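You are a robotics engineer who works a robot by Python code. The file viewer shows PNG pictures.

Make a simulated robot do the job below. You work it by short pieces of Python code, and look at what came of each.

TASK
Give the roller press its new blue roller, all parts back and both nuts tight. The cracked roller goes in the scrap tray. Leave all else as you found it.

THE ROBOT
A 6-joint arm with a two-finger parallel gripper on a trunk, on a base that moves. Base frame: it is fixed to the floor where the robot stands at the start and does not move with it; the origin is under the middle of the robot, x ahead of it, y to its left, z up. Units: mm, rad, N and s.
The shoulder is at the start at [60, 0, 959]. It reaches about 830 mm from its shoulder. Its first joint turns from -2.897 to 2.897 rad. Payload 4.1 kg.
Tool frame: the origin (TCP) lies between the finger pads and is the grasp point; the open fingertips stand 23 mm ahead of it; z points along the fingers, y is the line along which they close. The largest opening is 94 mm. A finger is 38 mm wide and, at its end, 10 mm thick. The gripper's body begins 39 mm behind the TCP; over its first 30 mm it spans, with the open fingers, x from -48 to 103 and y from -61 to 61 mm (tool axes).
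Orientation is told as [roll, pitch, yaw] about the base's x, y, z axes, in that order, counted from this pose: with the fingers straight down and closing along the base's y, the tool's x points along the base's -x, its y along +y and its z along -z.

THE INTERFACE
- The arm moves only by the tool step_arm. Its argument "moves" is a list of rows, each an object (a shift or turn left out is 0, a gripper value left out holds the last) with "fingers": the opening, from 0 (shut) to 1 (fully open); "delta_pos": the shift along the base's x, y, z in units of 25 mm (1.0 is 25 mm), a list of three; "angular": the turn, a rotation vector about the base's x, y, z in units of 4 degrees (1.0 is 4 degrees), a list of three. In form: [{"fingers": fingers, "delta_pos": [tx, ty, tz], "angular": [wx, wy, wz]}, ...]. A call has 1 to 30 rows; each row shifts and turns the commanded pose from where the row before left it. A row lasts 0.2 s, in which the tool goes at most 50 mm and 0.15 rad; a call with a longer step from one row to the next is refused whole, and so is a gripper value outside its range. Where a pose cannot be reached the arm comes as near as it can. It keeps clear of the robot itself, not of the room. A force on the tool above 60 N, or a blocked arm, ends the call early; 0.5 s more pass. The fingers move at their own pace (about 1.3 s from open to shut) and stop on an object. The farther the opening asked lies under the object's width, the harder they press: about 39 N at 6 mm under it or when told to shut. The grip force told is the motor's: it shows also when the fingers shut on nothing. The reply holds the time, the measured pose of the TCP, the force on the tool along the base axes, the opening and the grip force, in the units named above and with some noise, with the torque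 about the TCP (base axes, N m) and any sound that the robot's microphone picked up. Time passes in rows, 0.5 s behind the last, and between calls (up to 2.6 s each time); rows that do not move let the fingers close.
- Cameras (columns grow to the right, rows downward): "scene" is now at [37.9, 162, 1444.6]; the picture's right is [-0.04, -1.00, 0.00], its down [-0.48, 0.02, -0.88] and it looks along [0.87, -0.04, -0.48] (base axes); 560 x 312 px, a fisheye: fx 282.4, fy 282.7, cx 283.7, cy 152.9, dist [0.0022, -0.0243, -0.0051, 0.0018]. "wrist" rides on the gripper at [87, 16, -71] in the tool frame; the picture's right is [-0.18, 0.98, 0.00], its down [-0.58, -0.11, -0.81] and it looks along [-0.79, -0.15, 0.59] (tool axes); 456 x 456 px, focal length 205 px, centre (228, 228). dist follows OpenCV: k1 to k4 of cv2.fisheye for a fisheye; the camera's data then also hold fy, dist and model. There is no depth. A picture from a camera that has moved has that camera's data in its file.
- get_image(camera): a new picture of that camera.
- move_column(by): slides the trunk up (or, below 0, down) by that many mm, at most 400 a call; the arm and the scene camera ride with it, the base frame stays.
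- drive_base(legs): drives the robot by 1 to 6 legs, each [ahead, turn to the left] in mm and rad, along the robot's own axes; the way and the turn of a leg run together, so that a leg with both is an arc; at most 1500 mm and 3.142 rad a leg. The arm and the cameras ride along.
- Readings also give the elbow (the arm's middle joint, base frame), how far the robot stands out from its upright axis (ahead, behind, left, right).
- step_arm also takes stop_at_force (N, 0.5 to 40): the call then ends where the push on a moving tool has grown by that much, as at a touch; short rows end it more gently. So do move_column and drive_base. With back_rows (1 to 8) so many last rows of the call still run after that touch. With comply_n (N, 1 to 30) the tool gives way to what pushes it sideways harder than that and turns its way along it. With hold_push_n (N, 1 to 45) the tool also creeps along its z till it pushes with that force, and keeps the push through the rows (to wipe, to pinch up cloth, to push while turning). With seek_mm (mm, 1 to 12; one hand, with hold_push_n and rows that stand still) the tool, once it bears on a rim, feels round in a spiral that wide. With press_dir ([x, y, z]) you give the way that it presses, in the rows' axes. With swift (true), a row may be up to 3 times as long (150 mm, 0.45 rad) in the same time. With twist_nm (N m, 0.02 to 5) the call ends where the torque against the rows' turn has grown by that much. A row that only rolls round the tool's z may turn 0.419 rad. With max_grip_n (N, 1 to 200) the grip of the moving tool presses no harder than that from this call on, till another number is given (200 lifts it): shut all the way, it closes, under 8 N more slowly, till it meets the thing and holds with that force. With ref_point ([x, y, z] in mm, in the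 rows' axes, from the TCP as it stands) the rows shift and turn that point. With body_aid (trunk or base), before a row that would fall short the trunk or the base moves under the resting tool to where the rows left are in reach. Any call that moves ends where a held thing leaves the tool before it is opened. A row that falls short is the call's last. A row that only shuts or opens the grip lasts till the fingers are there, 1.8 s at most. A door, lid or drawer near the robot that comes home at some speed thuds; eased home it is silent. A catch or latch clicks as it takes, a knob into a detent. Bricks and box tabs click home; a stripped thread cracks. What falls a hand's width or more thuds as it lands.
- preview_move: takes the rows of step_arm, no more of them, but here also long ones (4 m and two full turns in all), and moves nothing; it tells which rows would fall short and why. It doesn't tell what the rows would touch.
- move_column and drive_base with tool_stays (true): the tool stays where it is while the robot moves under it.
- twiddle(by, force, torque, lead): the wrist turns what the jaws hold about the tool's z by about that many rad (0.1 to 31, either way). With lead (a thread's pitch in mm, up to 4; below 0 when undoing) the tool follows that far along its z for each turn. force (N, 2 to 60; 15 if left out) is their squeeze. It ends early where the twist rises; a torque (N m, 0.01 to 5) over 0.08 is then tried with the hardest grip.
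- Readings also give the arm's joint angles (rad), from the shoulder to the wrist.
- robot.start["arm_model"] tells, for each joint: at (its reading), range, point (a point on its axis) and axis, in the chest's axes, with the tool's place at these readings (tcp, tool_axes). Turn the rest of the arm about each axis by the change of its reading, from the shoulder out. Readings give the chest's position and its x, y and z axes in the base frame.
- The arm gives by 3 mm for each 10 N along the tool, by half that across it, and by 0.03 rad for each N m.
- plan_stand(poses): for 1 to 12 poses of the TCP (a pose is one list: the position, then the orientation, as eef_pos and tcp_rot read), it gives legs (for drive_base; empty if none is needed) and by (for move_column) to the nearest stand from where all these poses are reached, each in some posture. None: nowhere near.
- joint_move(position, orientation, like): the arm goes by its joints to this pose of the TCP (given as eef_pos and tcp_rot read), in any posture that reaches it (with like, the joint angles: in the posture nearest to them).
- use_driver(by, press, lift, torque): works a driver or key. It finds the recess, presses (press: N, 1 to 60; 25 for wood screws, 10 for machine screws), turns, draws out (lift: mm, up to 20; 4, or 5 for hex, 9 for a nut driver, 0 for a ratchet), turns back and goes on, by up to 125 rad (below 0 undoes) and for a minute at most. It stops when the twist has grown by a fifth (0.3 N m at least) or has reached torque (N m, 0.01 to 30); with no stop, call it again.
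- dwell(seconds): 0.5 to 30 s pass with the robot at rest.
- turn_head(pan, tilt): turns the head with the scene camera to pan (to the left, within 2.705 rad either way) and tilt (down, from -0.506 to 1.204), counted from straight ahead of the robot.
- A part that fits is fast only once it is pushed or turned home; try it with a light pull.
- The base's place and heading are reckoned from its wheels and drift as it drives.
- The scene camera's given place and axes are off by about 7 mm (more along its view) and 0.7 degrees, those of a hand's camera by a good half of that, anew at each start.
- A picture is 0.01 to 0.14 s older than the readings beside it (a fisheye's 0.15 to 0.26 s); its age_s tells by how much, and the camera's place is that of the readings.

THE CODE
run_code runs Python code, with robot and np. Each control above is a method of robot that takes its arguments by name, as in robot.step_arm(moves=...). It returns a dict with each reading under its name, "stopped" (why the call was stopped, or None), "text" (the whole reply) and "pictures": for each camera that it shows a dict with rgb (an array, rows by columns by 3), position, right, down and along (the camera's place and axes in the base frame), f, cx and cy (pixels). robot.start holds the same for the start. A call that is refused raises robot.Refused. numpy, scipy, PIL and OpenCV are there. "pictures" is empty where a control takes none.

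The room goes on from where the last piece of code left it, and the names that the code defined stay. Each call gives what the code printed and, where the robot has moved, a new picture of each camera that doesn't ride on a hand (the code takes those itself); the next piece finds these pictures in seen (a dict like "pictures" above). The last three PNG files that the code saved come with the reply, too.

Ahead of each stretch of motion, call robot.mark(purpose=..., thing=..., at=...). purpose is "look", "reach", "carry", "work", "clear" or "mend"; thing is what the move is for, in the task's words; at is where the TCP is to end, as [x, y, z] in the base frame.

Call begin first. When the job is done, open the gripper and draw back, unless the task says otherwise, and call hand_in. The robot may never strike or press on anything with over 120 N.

Request:
begin()

```text
The code runs in /workdir/runs/start0.
t: 0.0
eef_pos: [377.7, -147.1, 1028.7]
tcp_rot: [0.0, 0.0, 0.0]
force: [-0.3, -0.1, -0.4]
ft_torque: [-0.04, -0.02, -0.03]
finger_gap: 93.7
gripper_force: 0.1
joint angles: [0.433, -0.058, 0.0, 1.936, 0.0, 1.264, -0.433]
elbow: [75.6, -8.2, 1271.8]
trunk travel left (down, up): [-389.0, 201.0]
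robot x, y, heading: [-0.4, -2.2, 0.001]
stands out: [427.0, 255.0, 276.0, 268.0]
chest position: [-0.9, -1.1, 959.1]
chest axes: [[1.0, 0.0, 0.0], [0.0, 1.0, 0.0], [0.0, 0.0, 1.0]]
head pan, tilt: [-0.045, 0.504]
at 0 s; pictures: scene
```

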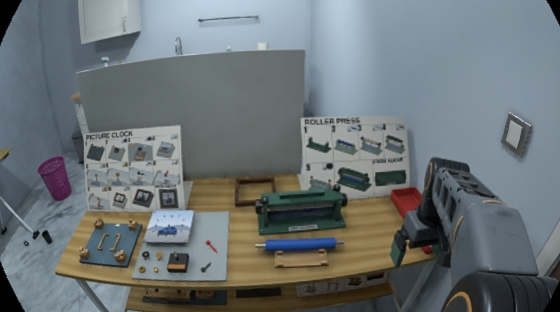

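```python
from PIL import Image
import cv2
print(robot.start.keys())
print(robot.start['arm_model'])
r=robot.get_image(camera='scene'); S=r['pictures']['scene']
print({k:v for k,v in S.items() if k!='rgb'})
Image.fromarray(S['rgb']).resize((1680,936),Image.BICUBIC).save('s.png')
r=robot.get_image(camera='wrist'); W=r['pictures']['wrist']
print({k:v for k,v in W.items() if k!='rgb'})
Image.fromarray(W['rgb']).resize((912,912),Image.BICUBIC).save('w.png')
Image.fromarray(S['rgb'][100:290,230:450]).resize((1320,1140),Image.BICUBIC).save('s2.png')
print(r['text'])
```

```text
dict_keys(['stopped', 'text', 't', 'eef_pos', 'tcp_rot', 'force', 'ft_torque', 'finger_gap', 'gripper_force', 'joint angles', 'elbow', 'trunk travel left (down, up)', 'robot x, y, heading', 'stands out', 'chest position', 'chest axes', 'head pan, tilt', 'pictures', 'arm_model'])
{'at': [0.43337, -0.05742, 0.0, 1.93487, 0.0, 1.26432, -0.43337], 'range': [[-2.86234, 2.86234], [-1.46608, 2.05949], [0.0, 0.0], [0.03491, 2.56563], [-2.86234, 2.86234], [-2.00713, 2.00713], [-3.00197, 3.00197]], 'point': [[60.0, 0.0, -160.8], [60.0, 0.0, 0.1], [55.1, 2.2, 93.6], [76.6, -7.7, 313.8], [179.8, -55.5, 315.8], [377.9, -147.2, 246.7], [377.9, -147.2, 176.7]], 'axis': [[0.0, 0.0, -1.0], [0.42, 0.9075, 0.0], [0.0, 0.0, 0.0], [0.42, 0.9075, 0.0], [0.8652, -0.4004, -0.3019], [0.42, 0.9075, 0.0], [-0.0001, 0.0, -1.0]], 'slides': [False, False, False, False, False, False, False], 'tcp': [377.9, -147.2, 69.7], 'tool_axes': [[-1.0, 0.0, 0.0001], [0.0, 1.0, 0.0], [-0.0001, 0.0, -1.0]]}
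{'position': array([  37.9,  162. , 1444.6]), 'right': array([-0.045, -0.999,  0.   ]), 'down': array([-0.4828,  0.0217, -0.8755]), 'along': array([ 0.8746, -0.0394, -0.4832]), 'f': 282.4, 'cx': 283.7, 'cy': 152.9, 'fy': 282.7, 'dist': array([ 0.0022, -0.0243, -0.0051,  0.0018]), 'model': 'fisheye', 'age_s': 0.219}
{'position': array([ 291. , -130.3, 1100.6]), 'right': array([ 1.838e-01,  9.830e-01, -8.000e-04]), 'down': array([ 0.5817, -0.1082,  0.8063]), 'along': array([ 0.7924, -0.1487, -0.5916]), 'f': 205.0, 'cx': 228.0, 'cy': 228.0, 'age_s': 0.024}
taken
at 0 s; pictures: s.png, w.png, s2.png
```

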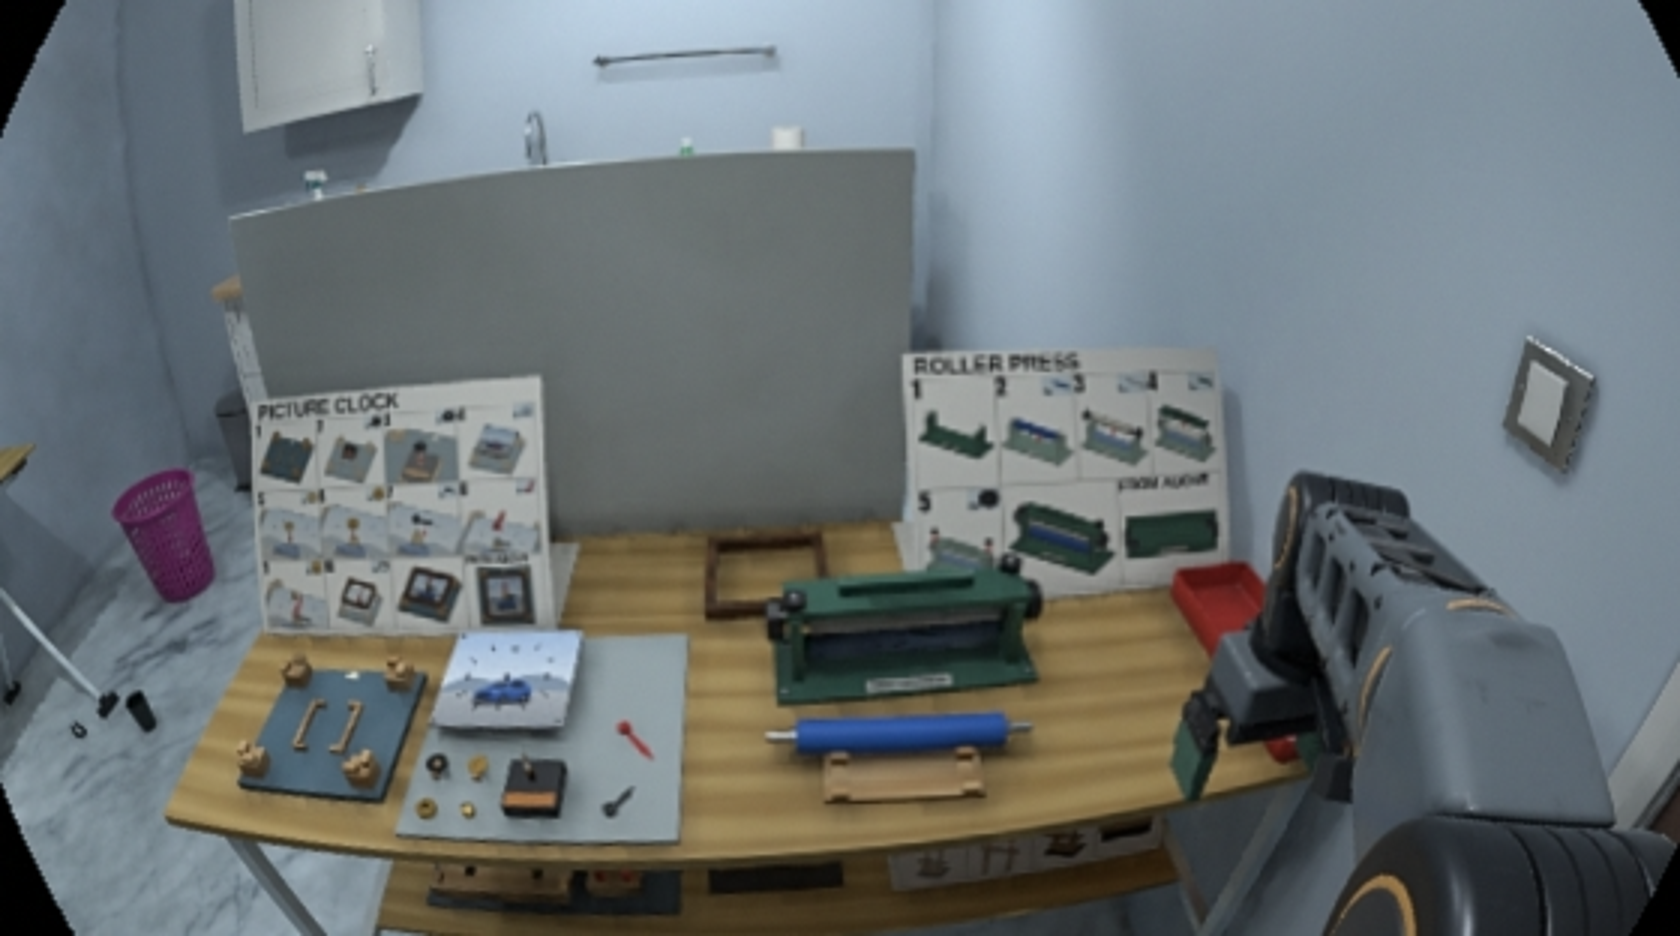

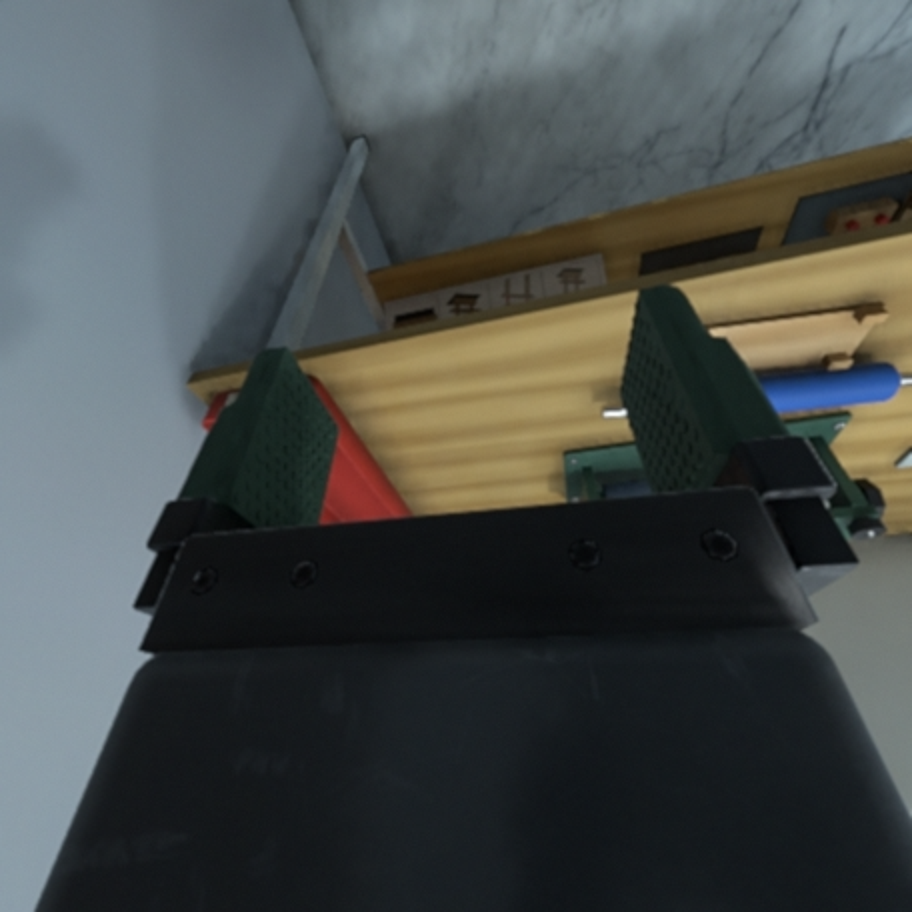

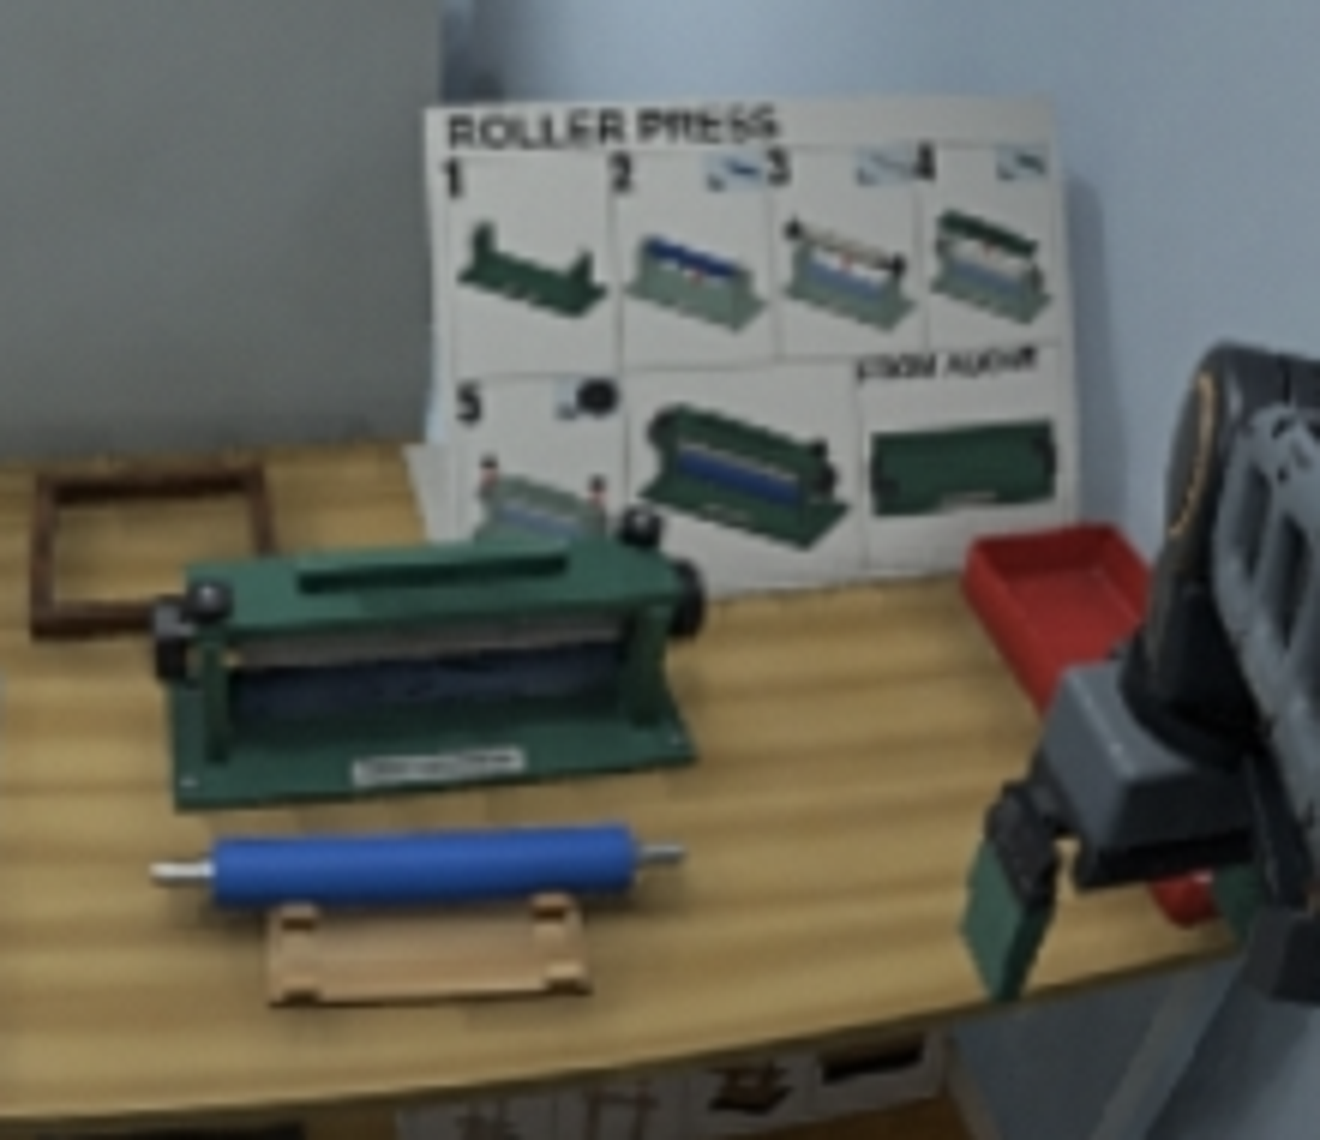

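```python
from scipy.spatial.transform import Rotation as Rot
from scipy.optimize import least_squares
np.set_printoptions(precision=3,suppress=True,linewidth=150)
def grab(cam,n=8):
    ps=[robot.get_image(camera=cam)['pictures'][cam] for _ in range(n)]
    P=dict(ps[-1]); P['rgb']=np.mean([p['rgb'].astype(float) for p in ps],0)
    for k in ['position','right','down','along']: P[k]=np.mean([p[k] for p in ps],0)
    return P
def ray(P,u,v):
    if P.get('model')=='fisheye':
        x=(u-P['cx'])/P['f'];y=(v-P['cy'])/P['fy'];td=np.hypot(x,y);t=td;k=P['dist']
        for _ in range(20): t=td/(1+k[0]*t**2+k[1]*t**4+k[2]*t**6+k[3]*t**8)
        d=np.array([x/td*np.sin(t),y/td*np.sin(t),np.cos(t)])
    else:
        d=np.array([(u-P['cx'])/P['f'],(v-P['cy'])/P['f'],1.])
    d=d[0]*P['right']+d[1]*P['down']+d[2]*P['along']
    return d/np.linalg.norm(d)
def proj(P,X):
    X=np.atleast_2d(np.array(X,float))-P['position']
    x=X@P['right'];y=X@P['down'];z=X@P['along']
    if P.get('model')=='fisheye':
        rr=np.hypot(x,y)+1e-9;t=np.arctan2(rr,z);k=P['dist'];td=t*(1+k[0]*t**2+k[1]*t**4+k[2]*t**6+k[3]*t**8)
        return np.stack([P['cx']+P['f']*td*x/rr,P['cy']+P['fy']*td*y/rr],-1)
    return np.stack([P['cx']+P['f']*x/z,P['cy']+P['f']*y/z],-1)
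def onz(P,u,v,z):
    d=ray(P,u,v);return P['position']+d*(z-P['position'][2])/d[2]
def tri(obs):
    A=np.zeros((3,3));b=np.zeros(3)
    for P,u,v in obs:
        d=ray(P,u,v);M=np.eye(3)-np.outer(d,d);A+=M;b+=M@P['position']
    X=np.linalg.solve(A,b)
    return X,[np.round(proj(P,X)[0]-[u,v],1) for P,u,v in obs]
from PIL import ImageDraw
def crop(P,u0,v0,u1,v1,name,s=None,gamma=1.0,pts=None,step=10):
    s=s or int(1200/max(u1-u0,v1-v0))
    a=(np.clip(P['rgb'][v0:v1,u0:u1]/255.,0,1)**gamma*255).astype(np.uint8)
    im=Image.fromarray(a).resize(((u1-u0)*s,(v1-v0)*s),Image.LANCZOS);d=ImageDraw.Draw(im)
    for u in range((u0//step+1)*step,u1,step):
        x=(u-u0+.5)*s;d.line([x,0,x,8],fill='yellow');d.text((x-8,9),str(u),fill='yellow')
    for v in range((v0//step+1)*step,v1,step):
        y=(v-v0+.5)*s;d.line([0,y,8,y],fill='yellow');d.text((10,y-5),str(v),fill='yellow')
    if pts is not None:
        for u,v in proj(P,pts):
            x=(u-u0+.5)*s;y=(v-v0+.5)*s;d.ellipse([x-2,y-2,x+2,y+2],fill='red')
    im.save(name);print(name,'scale',s,'origin',u0,v0)
S0=grab('scene',12);W0=grab('wrist',12)
crop(S0,245,175,365,275,'a.png',s=11,gamma=.7)
crop(W0,270,140,456,280,'b.png',s=7,gamma=.7)
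crop(S0,295,110,420,205,'c.png',s=11,gamma=.8)
```

```text
a.png scale 11 origin 245 175
b.png scale 7 origin 270 140
c.png scale 11 origin 295 110
at 0 s; pictures: a.png, b.png, c.png
```

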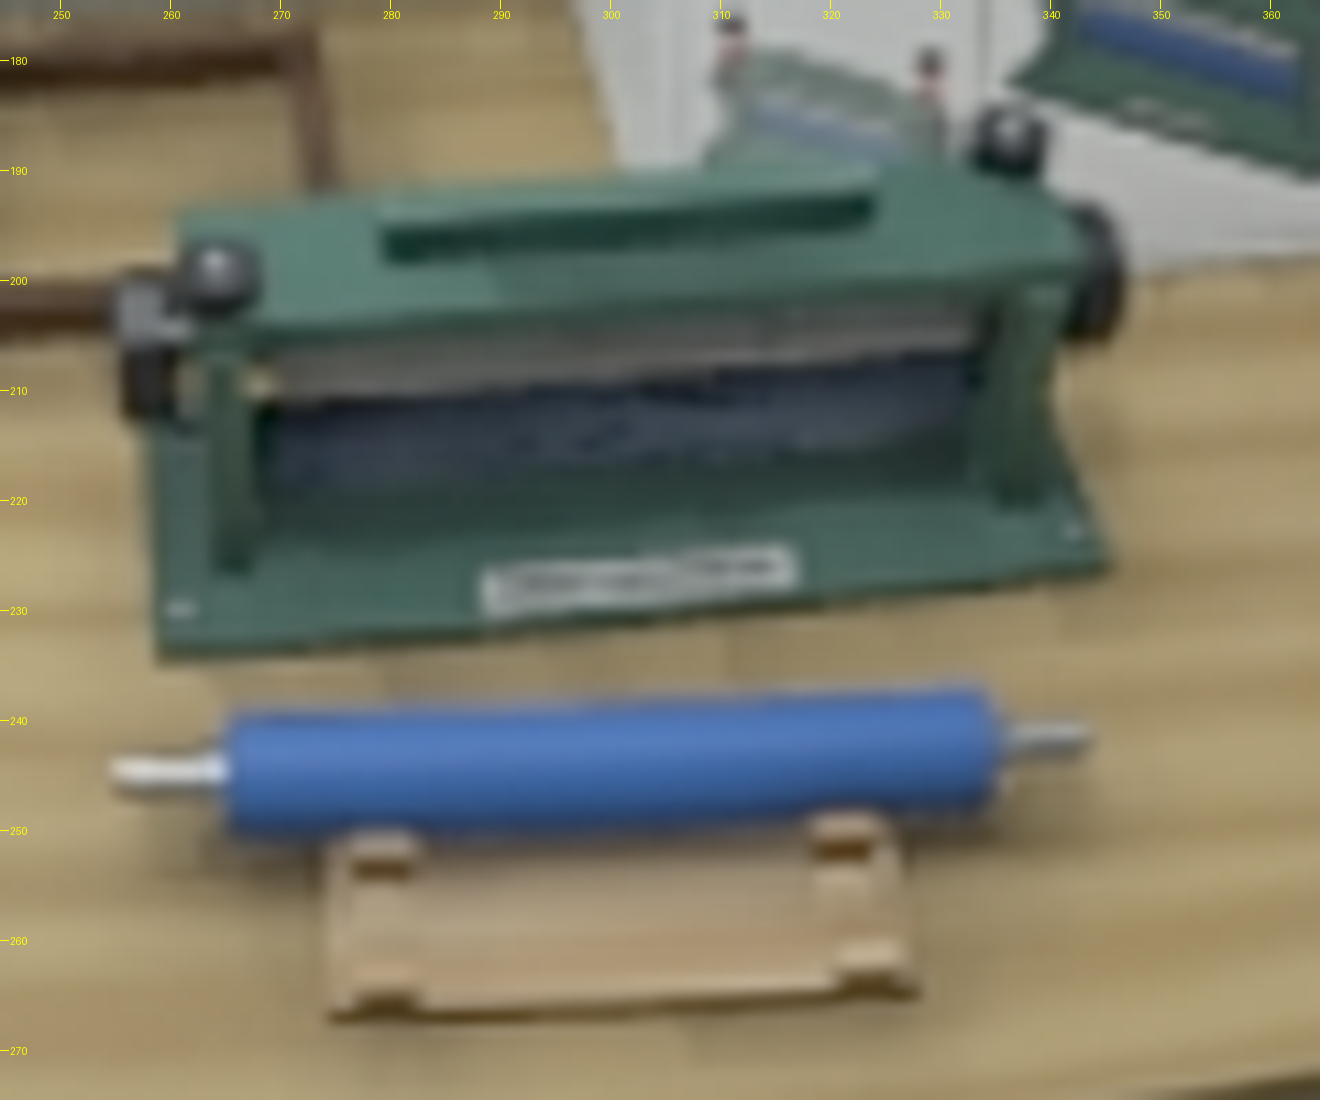

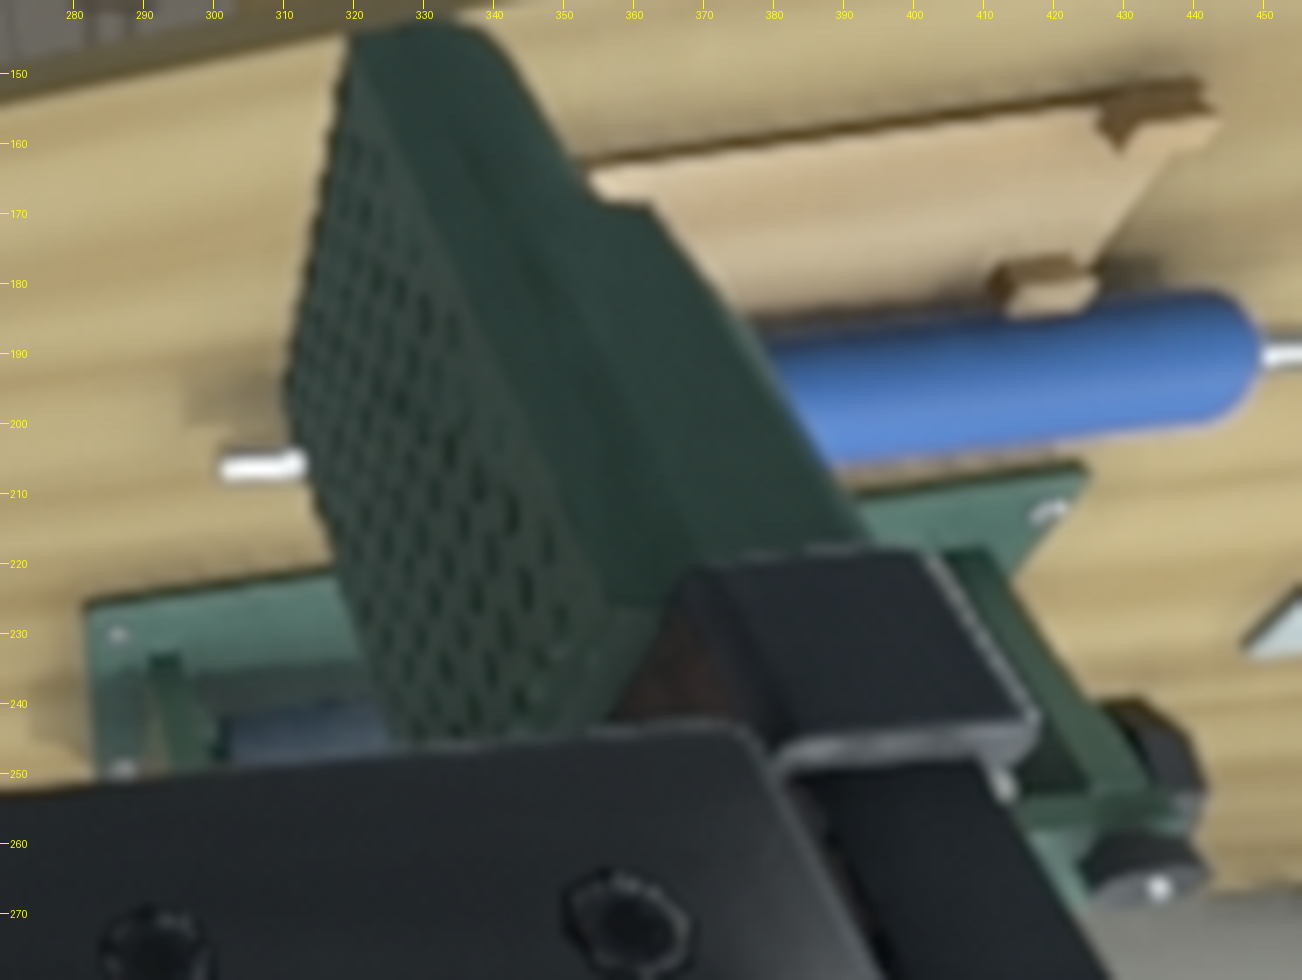

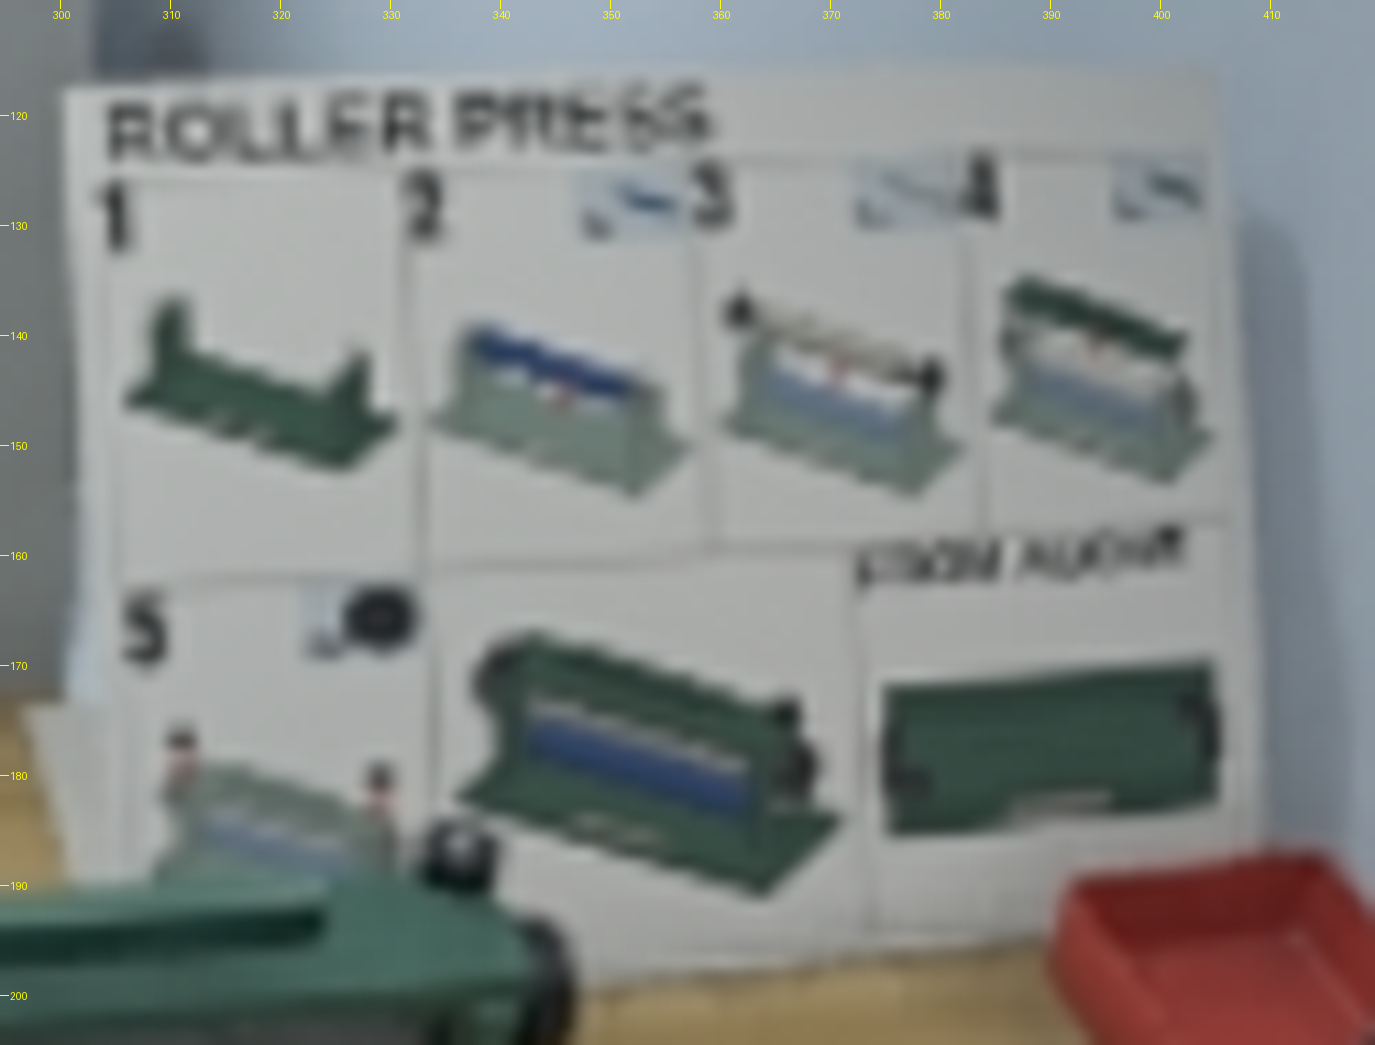

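```python
def A(x,y): return (S0,245+x/11-.5,175+y/11-.5)
def B(x,y): return (W0,270+x/7-.5,140+y/7-.5)
for n,o in dict(shaftR=[A(1090,737),B(220,468)],screwR=[A(1073,531),B(118,634)],screwL=[A(180,608),B(1050,511)],cornerR=[A(1110,570),B(83,605)],cornerL=[A(156,660),B(1088,466)],studL=[A(216,262),B(1159,887)],cradleL=[A(328,1020),B(1200,80)]).items():
    print(n,*tri(o))
```

```text
shaftR [608.03  -44.08  826.419] [array([ 0.3, -1.2]), array([ 0.4, -1.9])]
screwR [711.377 -63.946 807.359] [array([ 0.5, -1.2]), array([ 0.5, -1.7])]
screwL [683.044 204.081 817.934] [array([ 0.3, -1.1]), array([ 0.5, -1.8])]
cornerR [701.946 -74.734 799.608] [array([ 0.5, -1.4]), array([ 0.6, -1.9])]
cornerL [669.846 210.889 811.456] [array([ 0.3, -1.5]), array([ 0.6, -2.3])]
studL [706.442 188.598 927.105] [array([ 0.6, -1.5]), array([ 0.9, -2.3])]
cradleL [536.772 165.606 808.981] [array([ 0. , -0.9]), array([ 0.3, -1.7])]
at 0 s; pictures: none, as the robot has not moved
```

```python
for n,(u,v) in dict(edge1=(170/3,820/3),edge2=(700/3,857/3),edge3=(1000/3,826/3),edge4=(1290/3,775/3),matFR=(680/3,842/3),matBR=(688/3,636/3),signR=(1170/3,590/3),signM=(1050/3,598/3),frameFL=(708/3,617/3)).items(): print(n,onz(S0,u,v,800))
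for n,(u,v) in dict(e1=(188/2,385/2),e2=(450/2,327/2),e3=(900/2,236/2),tray=(410/2,515/2),tray2=(318/2,380/2)).items(): print(n,onz(W0,u,v,800))
for n,(u,v) in dict(trayBL=(1175/3,573/3),trayBR=(1250/3,563/3),trayFL=(1278/3,750/3)).items(): print(n,onz(S0,u,v,835))
print('studR',onz(*A(1010,126),925),'studL',onz(*A(216,262),925))
r=robot.plan_stand(poses=[[706,188,920,0,0,0],[790,-45,920,0,0,0],[790,-45,1020,0,0,0],[570,80,830,0,0,0],[680,-330,850,0,0,1.57],[650,-180,820,0,0,1.57]])
print(r['text'])
crop(W0,70,60,456,270,'b.png',s=3,gamma=.7,step=20)
```

```text
edge1 [430.261 882.172 800.   ]
edge2 [476.494 277.227 800.   ]
edge3 [499.949   3.916 800.   ]
edge4 [ 512.946 -310.971  800.   ]
matFR [493.076 296.943 800.   ]
matBR [786.633 318.45  800.   ]
signR [ 837.423 -284.59   800.   ]
signM [ 836.868 -120.844  800.   ]
frameFL [821.455 297.958 800.   ]
e1 [ 526.116 -448.098  800.   ]
e2 [ 506.752 -176.19   800.   ]
e3 [490.198 155.275 800.   ]
tray [ 831.839 -303.876  800.   ]
tray2 [ 543.684 -316.76   800.   ]
trayBL [ 827.244 -279.824  835.   ]
trayBR [ 836.895 -394.857  835.   ]
trayFL [ 521.656 -286.323  835.   ]
studR [753.446 -37.977 925.   ] studL [702.155 190.287 925.   ]
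legs: [[225.0, 0.0]]
by: 100.0
b.png scale 3 origin 70 60
at 0 s; pictures: scene, b.png
```

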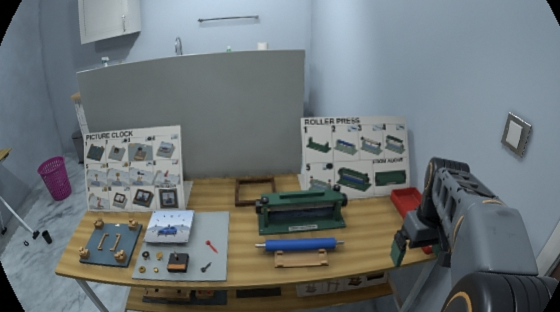

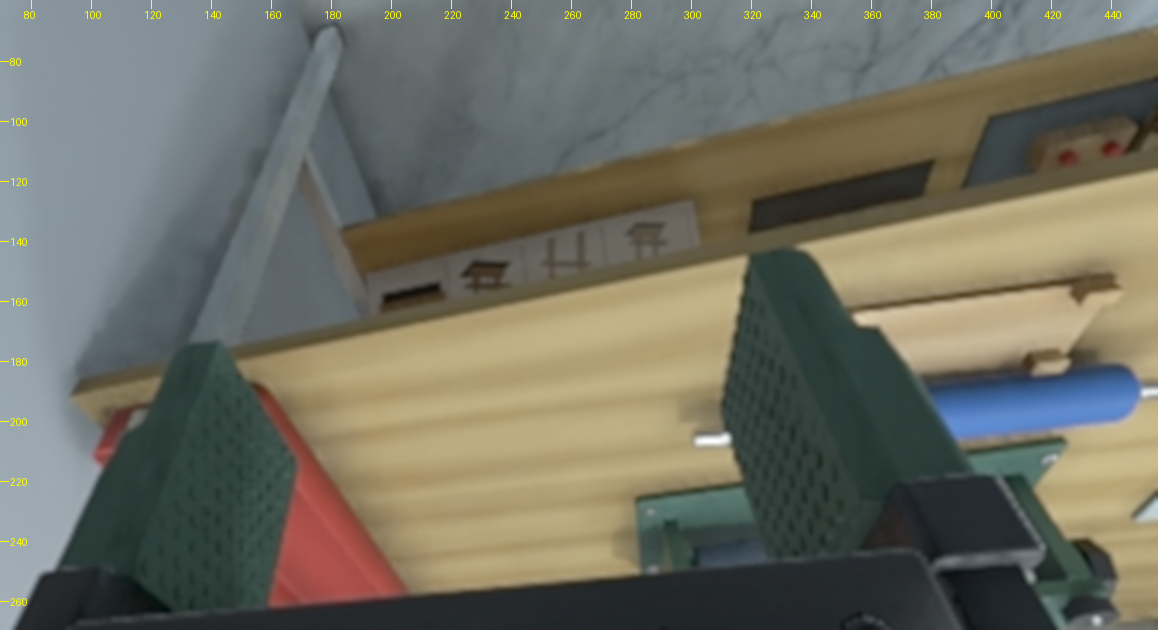

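```python
robot.mark(purpose='look',thing='roller press',at=[378,-147,1029])
r=robot.turn_head(pan=-0.2,tilt=0.92);print(r['text'])
S1=grab('scene',10)
crop(S1,0,0,560,312,'a.png',s=3,gamma=.7,step=20)
```

```text
t: 1.3
eef_pos: [377.7, -147.1, 1028.7]
tcp_rot: [0.0, 0.0, 0.0]
force: [-0.6, 0.2, -0.2]
ft_torque: [-0.01, -0.02, 0.0]
finger_gap: 93.7
gripper_force: 0.0
joint angles: [0.433, -0.058, 0.0, 1.936, 0.0, 1.264, -0.433]
elbow: [75.6, -8.2, 1271.8]
trunk travel left (down, up): [-389.0, 201.0]
robot x, y, heading: [-0.4, -2.2, 0.001]
stands out: [427.0, 255.0, 275.0, 268.0]
chest position: [-0.9, -1.1, 959.1]
chest axes: [[1.0, 0.0, 0.0], [0.0, 1.0, 0.0], [0.0, 0.0, 1.0]]
head pan, tilt: [-0.199, 0.918]
a.png scale 3 origin 0 0
at 1 s; pictures: scene, a.png
```

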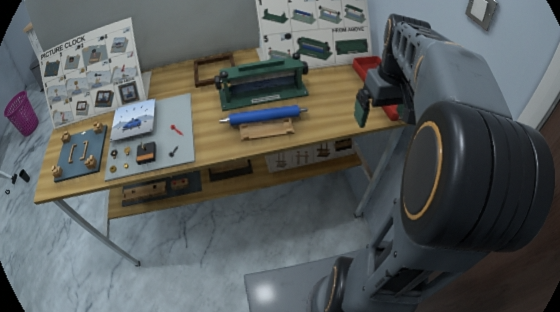

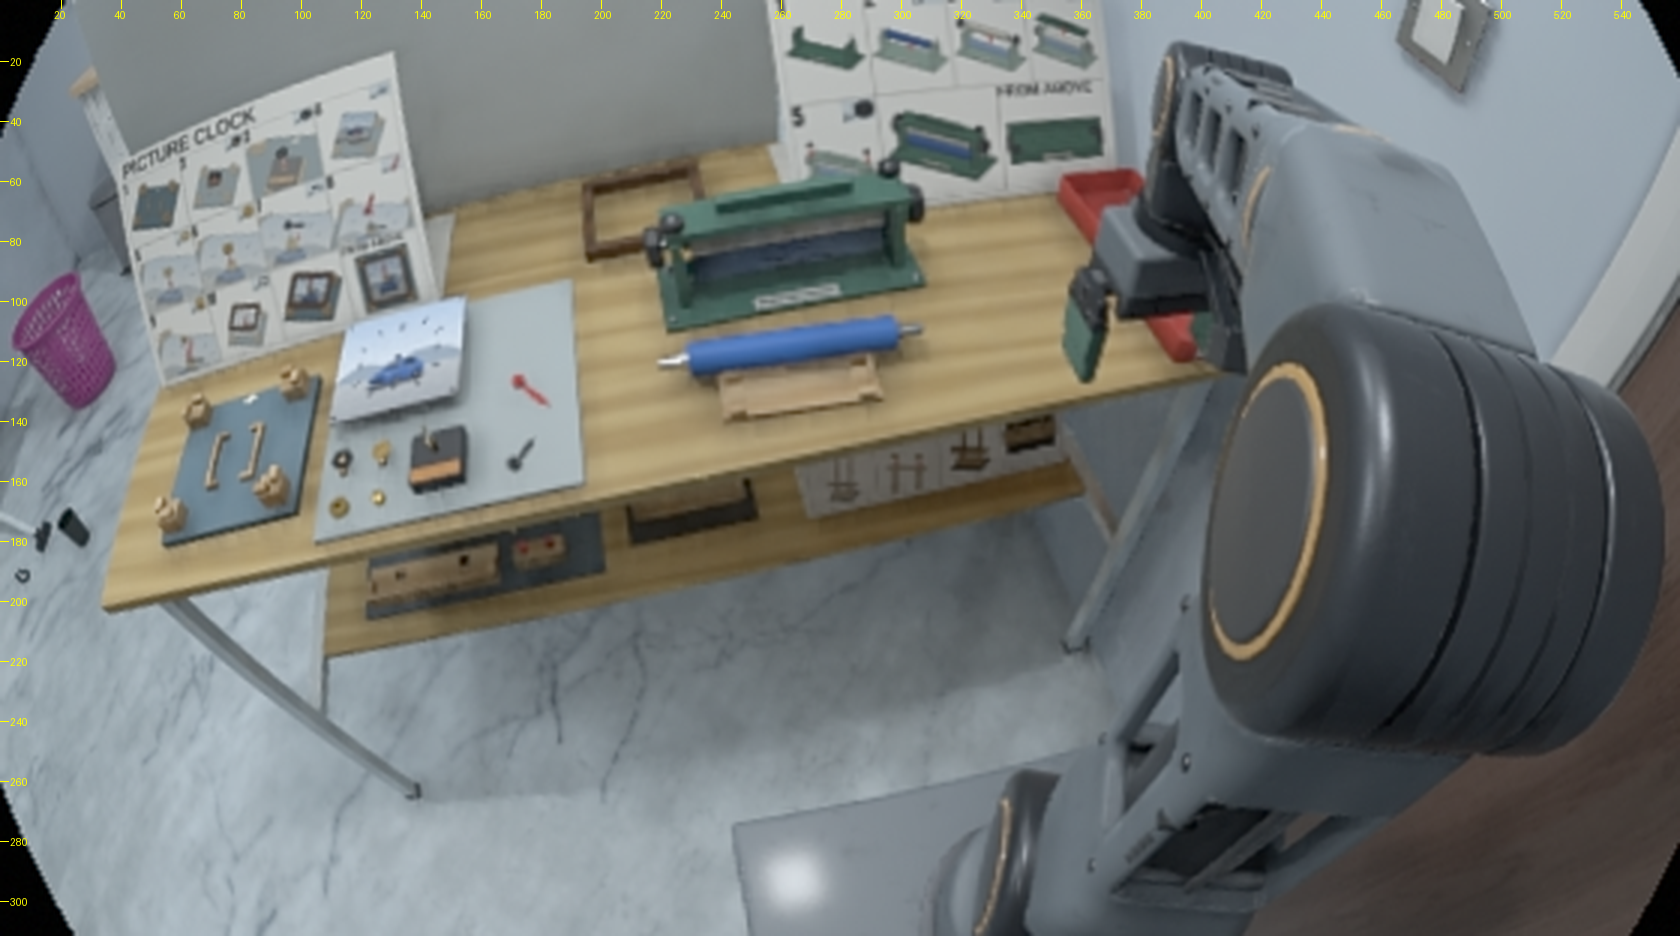

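```python
for z in (150,200,250,300,350): print(z,onz(S1,244,275,z),onz(S1,340,254,z))
for z in (300,400,450,500,550): print('shelf',z,onz(S1,250,190,z),onz(W0,300,107,z))
print('foot',onz(S1,358,215,0),onz(W0,179,70,0),onz(S1,138,264,0))
AM=robot.start['arm_model']
R0=np.diag([-1.,1,-1])
def fk(q):
    T=np.eye(4);pts=[]
    for i in range(7):
        ax=np.array(AM['axis'][i]);p=np.array(AM['point'][i])
        pts.append(T[:3,:3]@p+T[:3,3])
        if np.linalg.norm(ax)==0: continue
        R=Rot.from_rotvec(ax/np.linalg.norm(ax)*(q[i]-AM['at'][i])).as_matrix()
        M=np.eye(4);M[:3,:3]=R;M[:3,3]=p-R@p;T=T@M
    return T[:3,:3]@np.array(AM['tcp'])+T[:3,3],T[:3,:3]@np.array(AM['tool_axes']).T,pts
def Rof(rpy): return Rot.from_euler('xyz',rpy).as_matrix()@R0
def ik(p,rpy,chest,q0=None):
    q0=np.array(AM['at'] if q0 is None else q0);Rt=Rof(rpy)
    def f(q):
        a,R,_=fk(q);return np.r_[a+chest-p,300*Rot.from_matrix(R@Rt.T).as_rotvec(),q[2]]
    s=least_squares(f,q0);return s.x,np.sqrt(2*s.cost)
for ch in ([200,0,959],):
  for p,y in [([704,189,915],0),([760,-40,915],0),([760,-40,1000],0),([735,75,1030],1.57),([570,80,830],1.57),([570,80,830],-1.57),([680,-340,850],0),([650,-180,820],0)]:
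    print(p,y,*ik(np.array(p),[0,0,y],np.array(ch)))
```

```text
150 [325.564 268.603 150.   ] [ 334.625 -178.004  150.   ]
200 [313.329 263.914 200.   ] [ 322.029 -164.932  200.   ]
250 [301.093 259.226 250.   ] [ 309.434 -151.86   250.   ]
300 [288.858 254.537 300.   ] [ 296.838 -138.788  300.   ]
350 [276.623 249.848 350.   ] [ 284.243 -125.716  350.   ]
shelf 300 [670.755 174.342 300.   ] [676.089  64.95  300.   ]
shelf 400 [611.796 172.207 400.   ] [627.989  40.562 400.   ]
shelf 450 [582.316 171.139 450.   ] [603.939  28.368 450.   ]
shelf 500 [552.836 170.072 500.   ] [579.889  16.174 500.   ]
shelf 550 [523.357 169.004 550.   ] [555.839   3.98  550.   ]
foot [ 565.099 -381.395   -0.   ] [ 563.355 -402.778    0.   ] [483.876 865.948   0.   ]
[704, 189, 915] 0 [-0.403  0.457 -0.     1.619  0.     1.066  0.403] 3.3339800963810466e-13
[760, -40, 915] 0 [ 0.08   0.515  0.     1.529  0.     1.098 -0.08 ] 1.3973592296747134e-11
[760, -40, 1000] 0 [ 0.08   0.442  0.     1.38   0.     1.319 -0.08 ] 4.58633935086969e-12
[735, 75, 1030] 1.57 [-0.157  0.359  0.     1.412  0.     1.37  -1.413] 1.6969971219484486e-13
[570, 80, 830] 1.57 [-0.253  0.187 -0.     2.33   0.     0.625 -1.317] 1.2835830909610943e-13
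[570, 80, 830] -1.57 [-0.253  0.187  0.     2.33   0.     0.625  1.823] 1.0808482628726797e-13
[680, -340, 850] 0 [ 0.68   0.72  -0.     1.393  0.     1.029 -0.68 ] 2.896235023962691e-13
[650, -180, 820] 0 [ 0.432  0.474  0.     1.924  0.     0.744 -0.432] 6.080527656877303e-14
at 1 s; pictures: none, as the robot has not moved
```

```python
robot.mark(purpose='reach',thing='roller press',at=[568,-147,1029])
r=robot.drive_base(legs=[[190,0]]);print(r['text'])
S2=grab('scene',12);W2=grab('wrist',12)
crop(S2,180,50,420,200,'a.png',s=6,gamma=.7)
crop(W2,0,0,456,300,'b.png',s=3,gamma=.7,step=20)
```

```text
t: 3.0
eef_pos: [565.3, -148.1, 1028.3]
tcp_rot: [0.0, 0.0, 0.002]
force: [0.3, 0.3, -0.1]
ft_torque: [0.02, 0.01, -0.02]
finger_gap: 93.7
gripper_force: 0.1
joint angles: [0.433, -0.058, 0.0, 1.936, 0.0, 1.264, -0.433]
elbow: [264.8, -9.2, 1271.3]
trunk travel left (down, up): [-389.0, 201.0]
robot x, y, heading: [182.4, -1.9, 0.005]
stands out: [428.0, 261.0, 275.0, 268.0]
chest position: [188.1, -2.1, 959.1]
chest axes: [[1.0, 0.0016, -0.0003], [-0.0016, 1.0, 0.0], [0.0003, 0.0, 1.0]]
head pan, tilt: [-0.199, 0.918]
a.png scale 6 origin 180 50
b.png scale 3 origin 0 0
at 3 s; pictures: scene, a.png, b.png
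```

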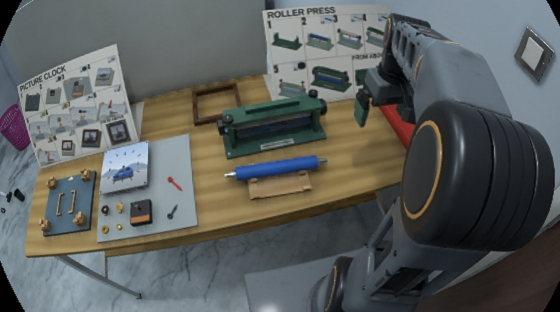

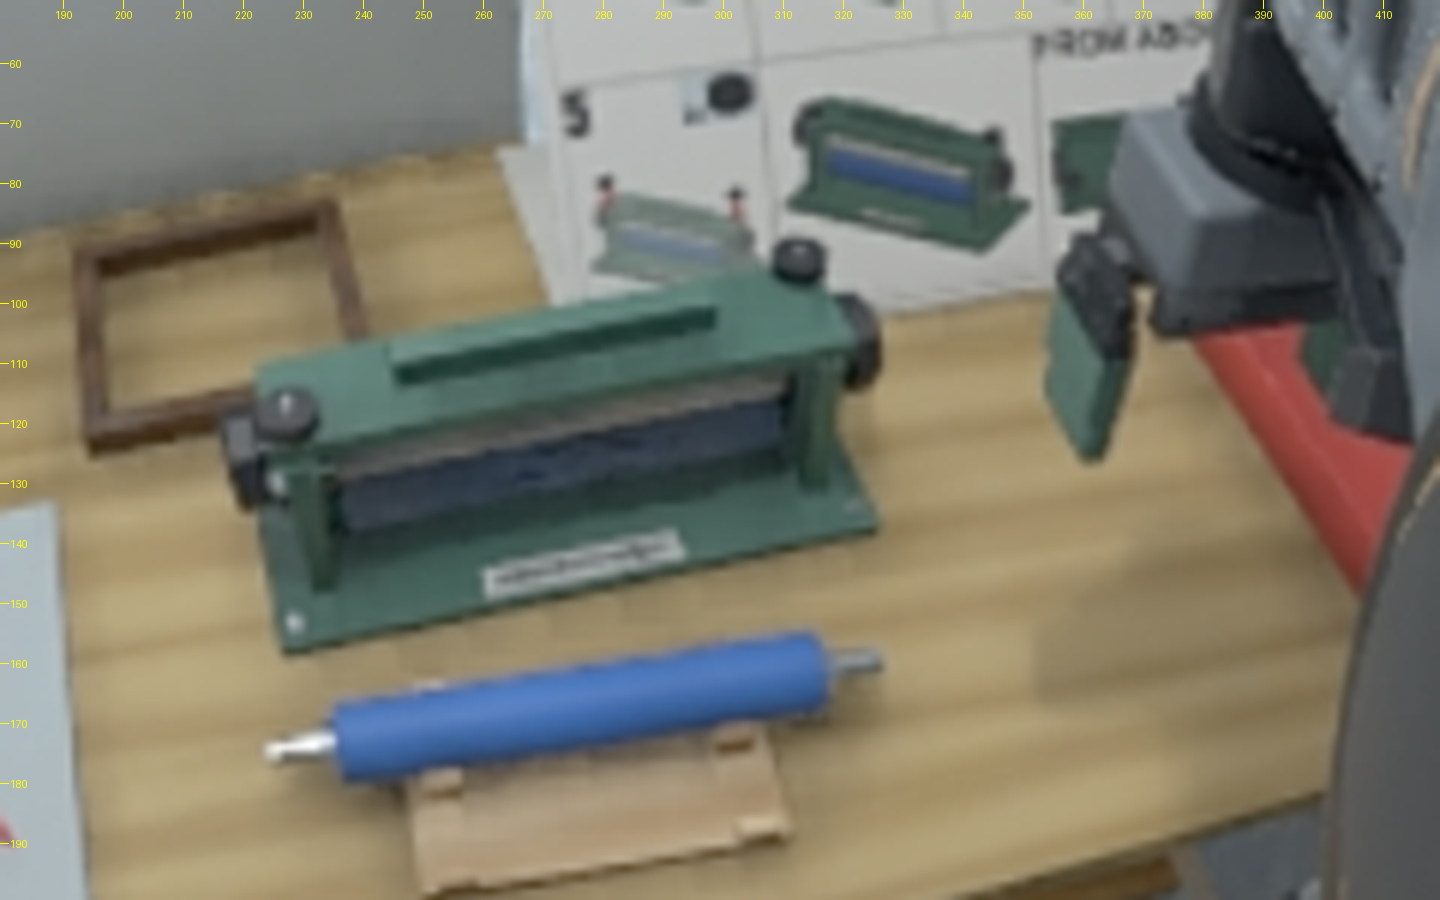

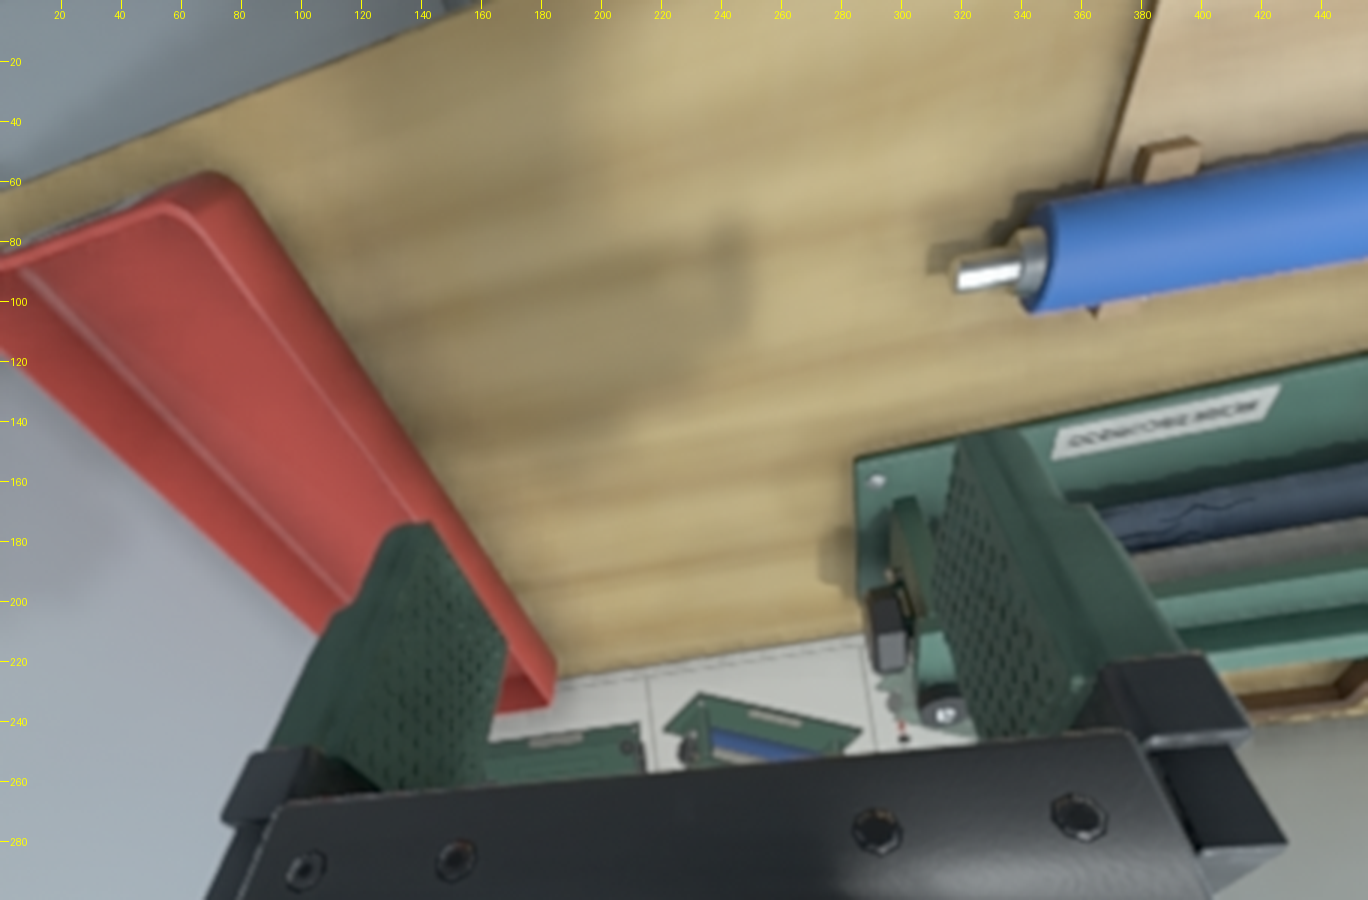

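```python
ST=dict(r)
def upd(r,show=True):
    global ST
    if 'eef_pos' in r: ST=r
    if show: print({k:r.get(k) for k in ['stopped','t','eef_pos','tcp_rot','force','ft_torque','finger_gap','gripper_force','joint angles']})
    known=('t:','eef_pos','tcp_rot','force:','ft_torque','finger_gap','gripper_force','joint angles','elbow','trunk travel','robot x','stands out','chest','head pan')
    for l in r['text'].splitlines():
        if not l.startswith(known): print('  >>',l)
    return r
def rows_for(wps,v=200,w=0.6,rad=25,fing=None,acc=500):
    """wps: list of (pos, rpy or yaw[, gap_mm]); corners are rounded, speed eased in and out"""
    P=[np.array(ST['eef_pos'],float)];E=[np.array(ST['tcp_rot'],float)];G=[None]
    for wp in wps:
        P.append(np.array(wp[0],float));e=wp[1]
        E.append(E[-1] if e is None else (np.array([0,0,e],float) if np.isscalar(e) else np.array(e,float)));G.append(wp[2] if len(wp)>2 else None)
    k=v/w
    X=np.array([np.r_[p,e*k] for p,e in zip(P,E)])
    pts=[X[0]];seg=[1]
    for i in range(1,len(X)):
        if i<len(X)-1:
            la=np.linalg.norm(P[i]-P[i-1])+1e-6;lb=np.linalg.norm(P[i+1]-P[i])+1e-6
            a=X[i]+(X[i-1]-X[i])*min(.5,rad/la);b=X[i]+(X[i+1]-X[i])*min(.5,rad/lb)
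            for t in np.linspace(0,1,12): pts.append((1-t)**2*a+2*t*(1-t)*X[i]+t*t*b);seg.append(i if t<.5 else i+1)
        else: pts.append(X[i]);seg.append(i)
    pts=np.array(pts);d=np.diff(pts,axis=0)
    s=np.r_[0,np.cumsum(np.maximum(np.linalg.norm(d[:,:3],axis=1),np.linalg.norm(d[:,3:],axis=1))+1e-9)];L=s[-1]
    ta=min(v/acc,np.sqrt(L/acc));vm=acc*ta;T=L/vm+ta
    n=max(1,int(np.ceil(T/.2)));t=np.linspace(0,T,n+1)
    ss=np.where(t<ta,.5*acc*t*t,np.where(t>T-ta,L-.5*acc*(T-t)**2,vm*(t-ta/2)))
    Y=np.stack([np.interp(ss,s,pts[:,j]) for j in range(6)],1)
    rows=[]
    for i in range(1,n+1):
        dR=(Rot.from_euler('xyz',Y[i,3:]/k)*Rot.from_euler('xyz',Y[i-1,3:]/k).inv()).as_rotvec()
        row=dict(delta_pos=((Y[i,:3]-Y[i-1,:3])/25).tolist(),angular=(dR/np.radians(4)).tolist())
        g=G[seg[min(len(seg)-1,np.searchsorted(s,ss[i]))]]
        if g is not None: row['fingers']=float(np.clip(g/94,0,1))
        rows.append(row)
    return rows
def go(wps,v=200,w=0.6,rad=25,acc=500,still=0,**kw):
    rows=rows_for(wps,v,w,rad,acc=acc)+[{'delta_pos':[0,0,0]}]*still
    assert len(rows)<=30,len(rows)
    return upd(robot.step_arm(moves=rows,**kw))
def prev(wps,**k): print(robot.preview_move(moves=rows_for(wps,**k))['text'])
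crop(S2,280,80,340,140,'a.png',s=16,gamma=.6,step=5)
crop(W2,270,140,350,255,'b.png',s=10,gamma=.6,step=5)
print(tri([(S2,180+801/6-.5,50+253/6-.5),(W2,946/3-.5,715/3-.5)]))
print(tri([(S2,180+853/6-.5,50+503/6-.5),(W2,877/3-.5,481/3-.5)]))
print(tri([B(118,634),(W2,877/3-.5,481/3-.5)]))
print(tri([B(220,468),(W2,955/3-.5,275/3-.5)]))
```

```text
a.png scale 16 origin 280 80
b.png scale 10 origin 270 140
(array([764.553, -44.456, 918.55 ]), [array([ 0.4, -1.8]), array([ 0.8, -3.2])])
(array([707.434, -62.92 , 800.509]), [array([-0., -0.]), array([ 0., -0.])])
(array([684.405, -69.98 , 830.688]), [array([0.1, 0. ]), array([-0.1,  0. ])])
(array([586.296, -51.733, 849.5  ]), [array([-0.1, -0. ]), array([ 0.2, -0. ])])
at 3 s; pictures: a.png, b.png
```

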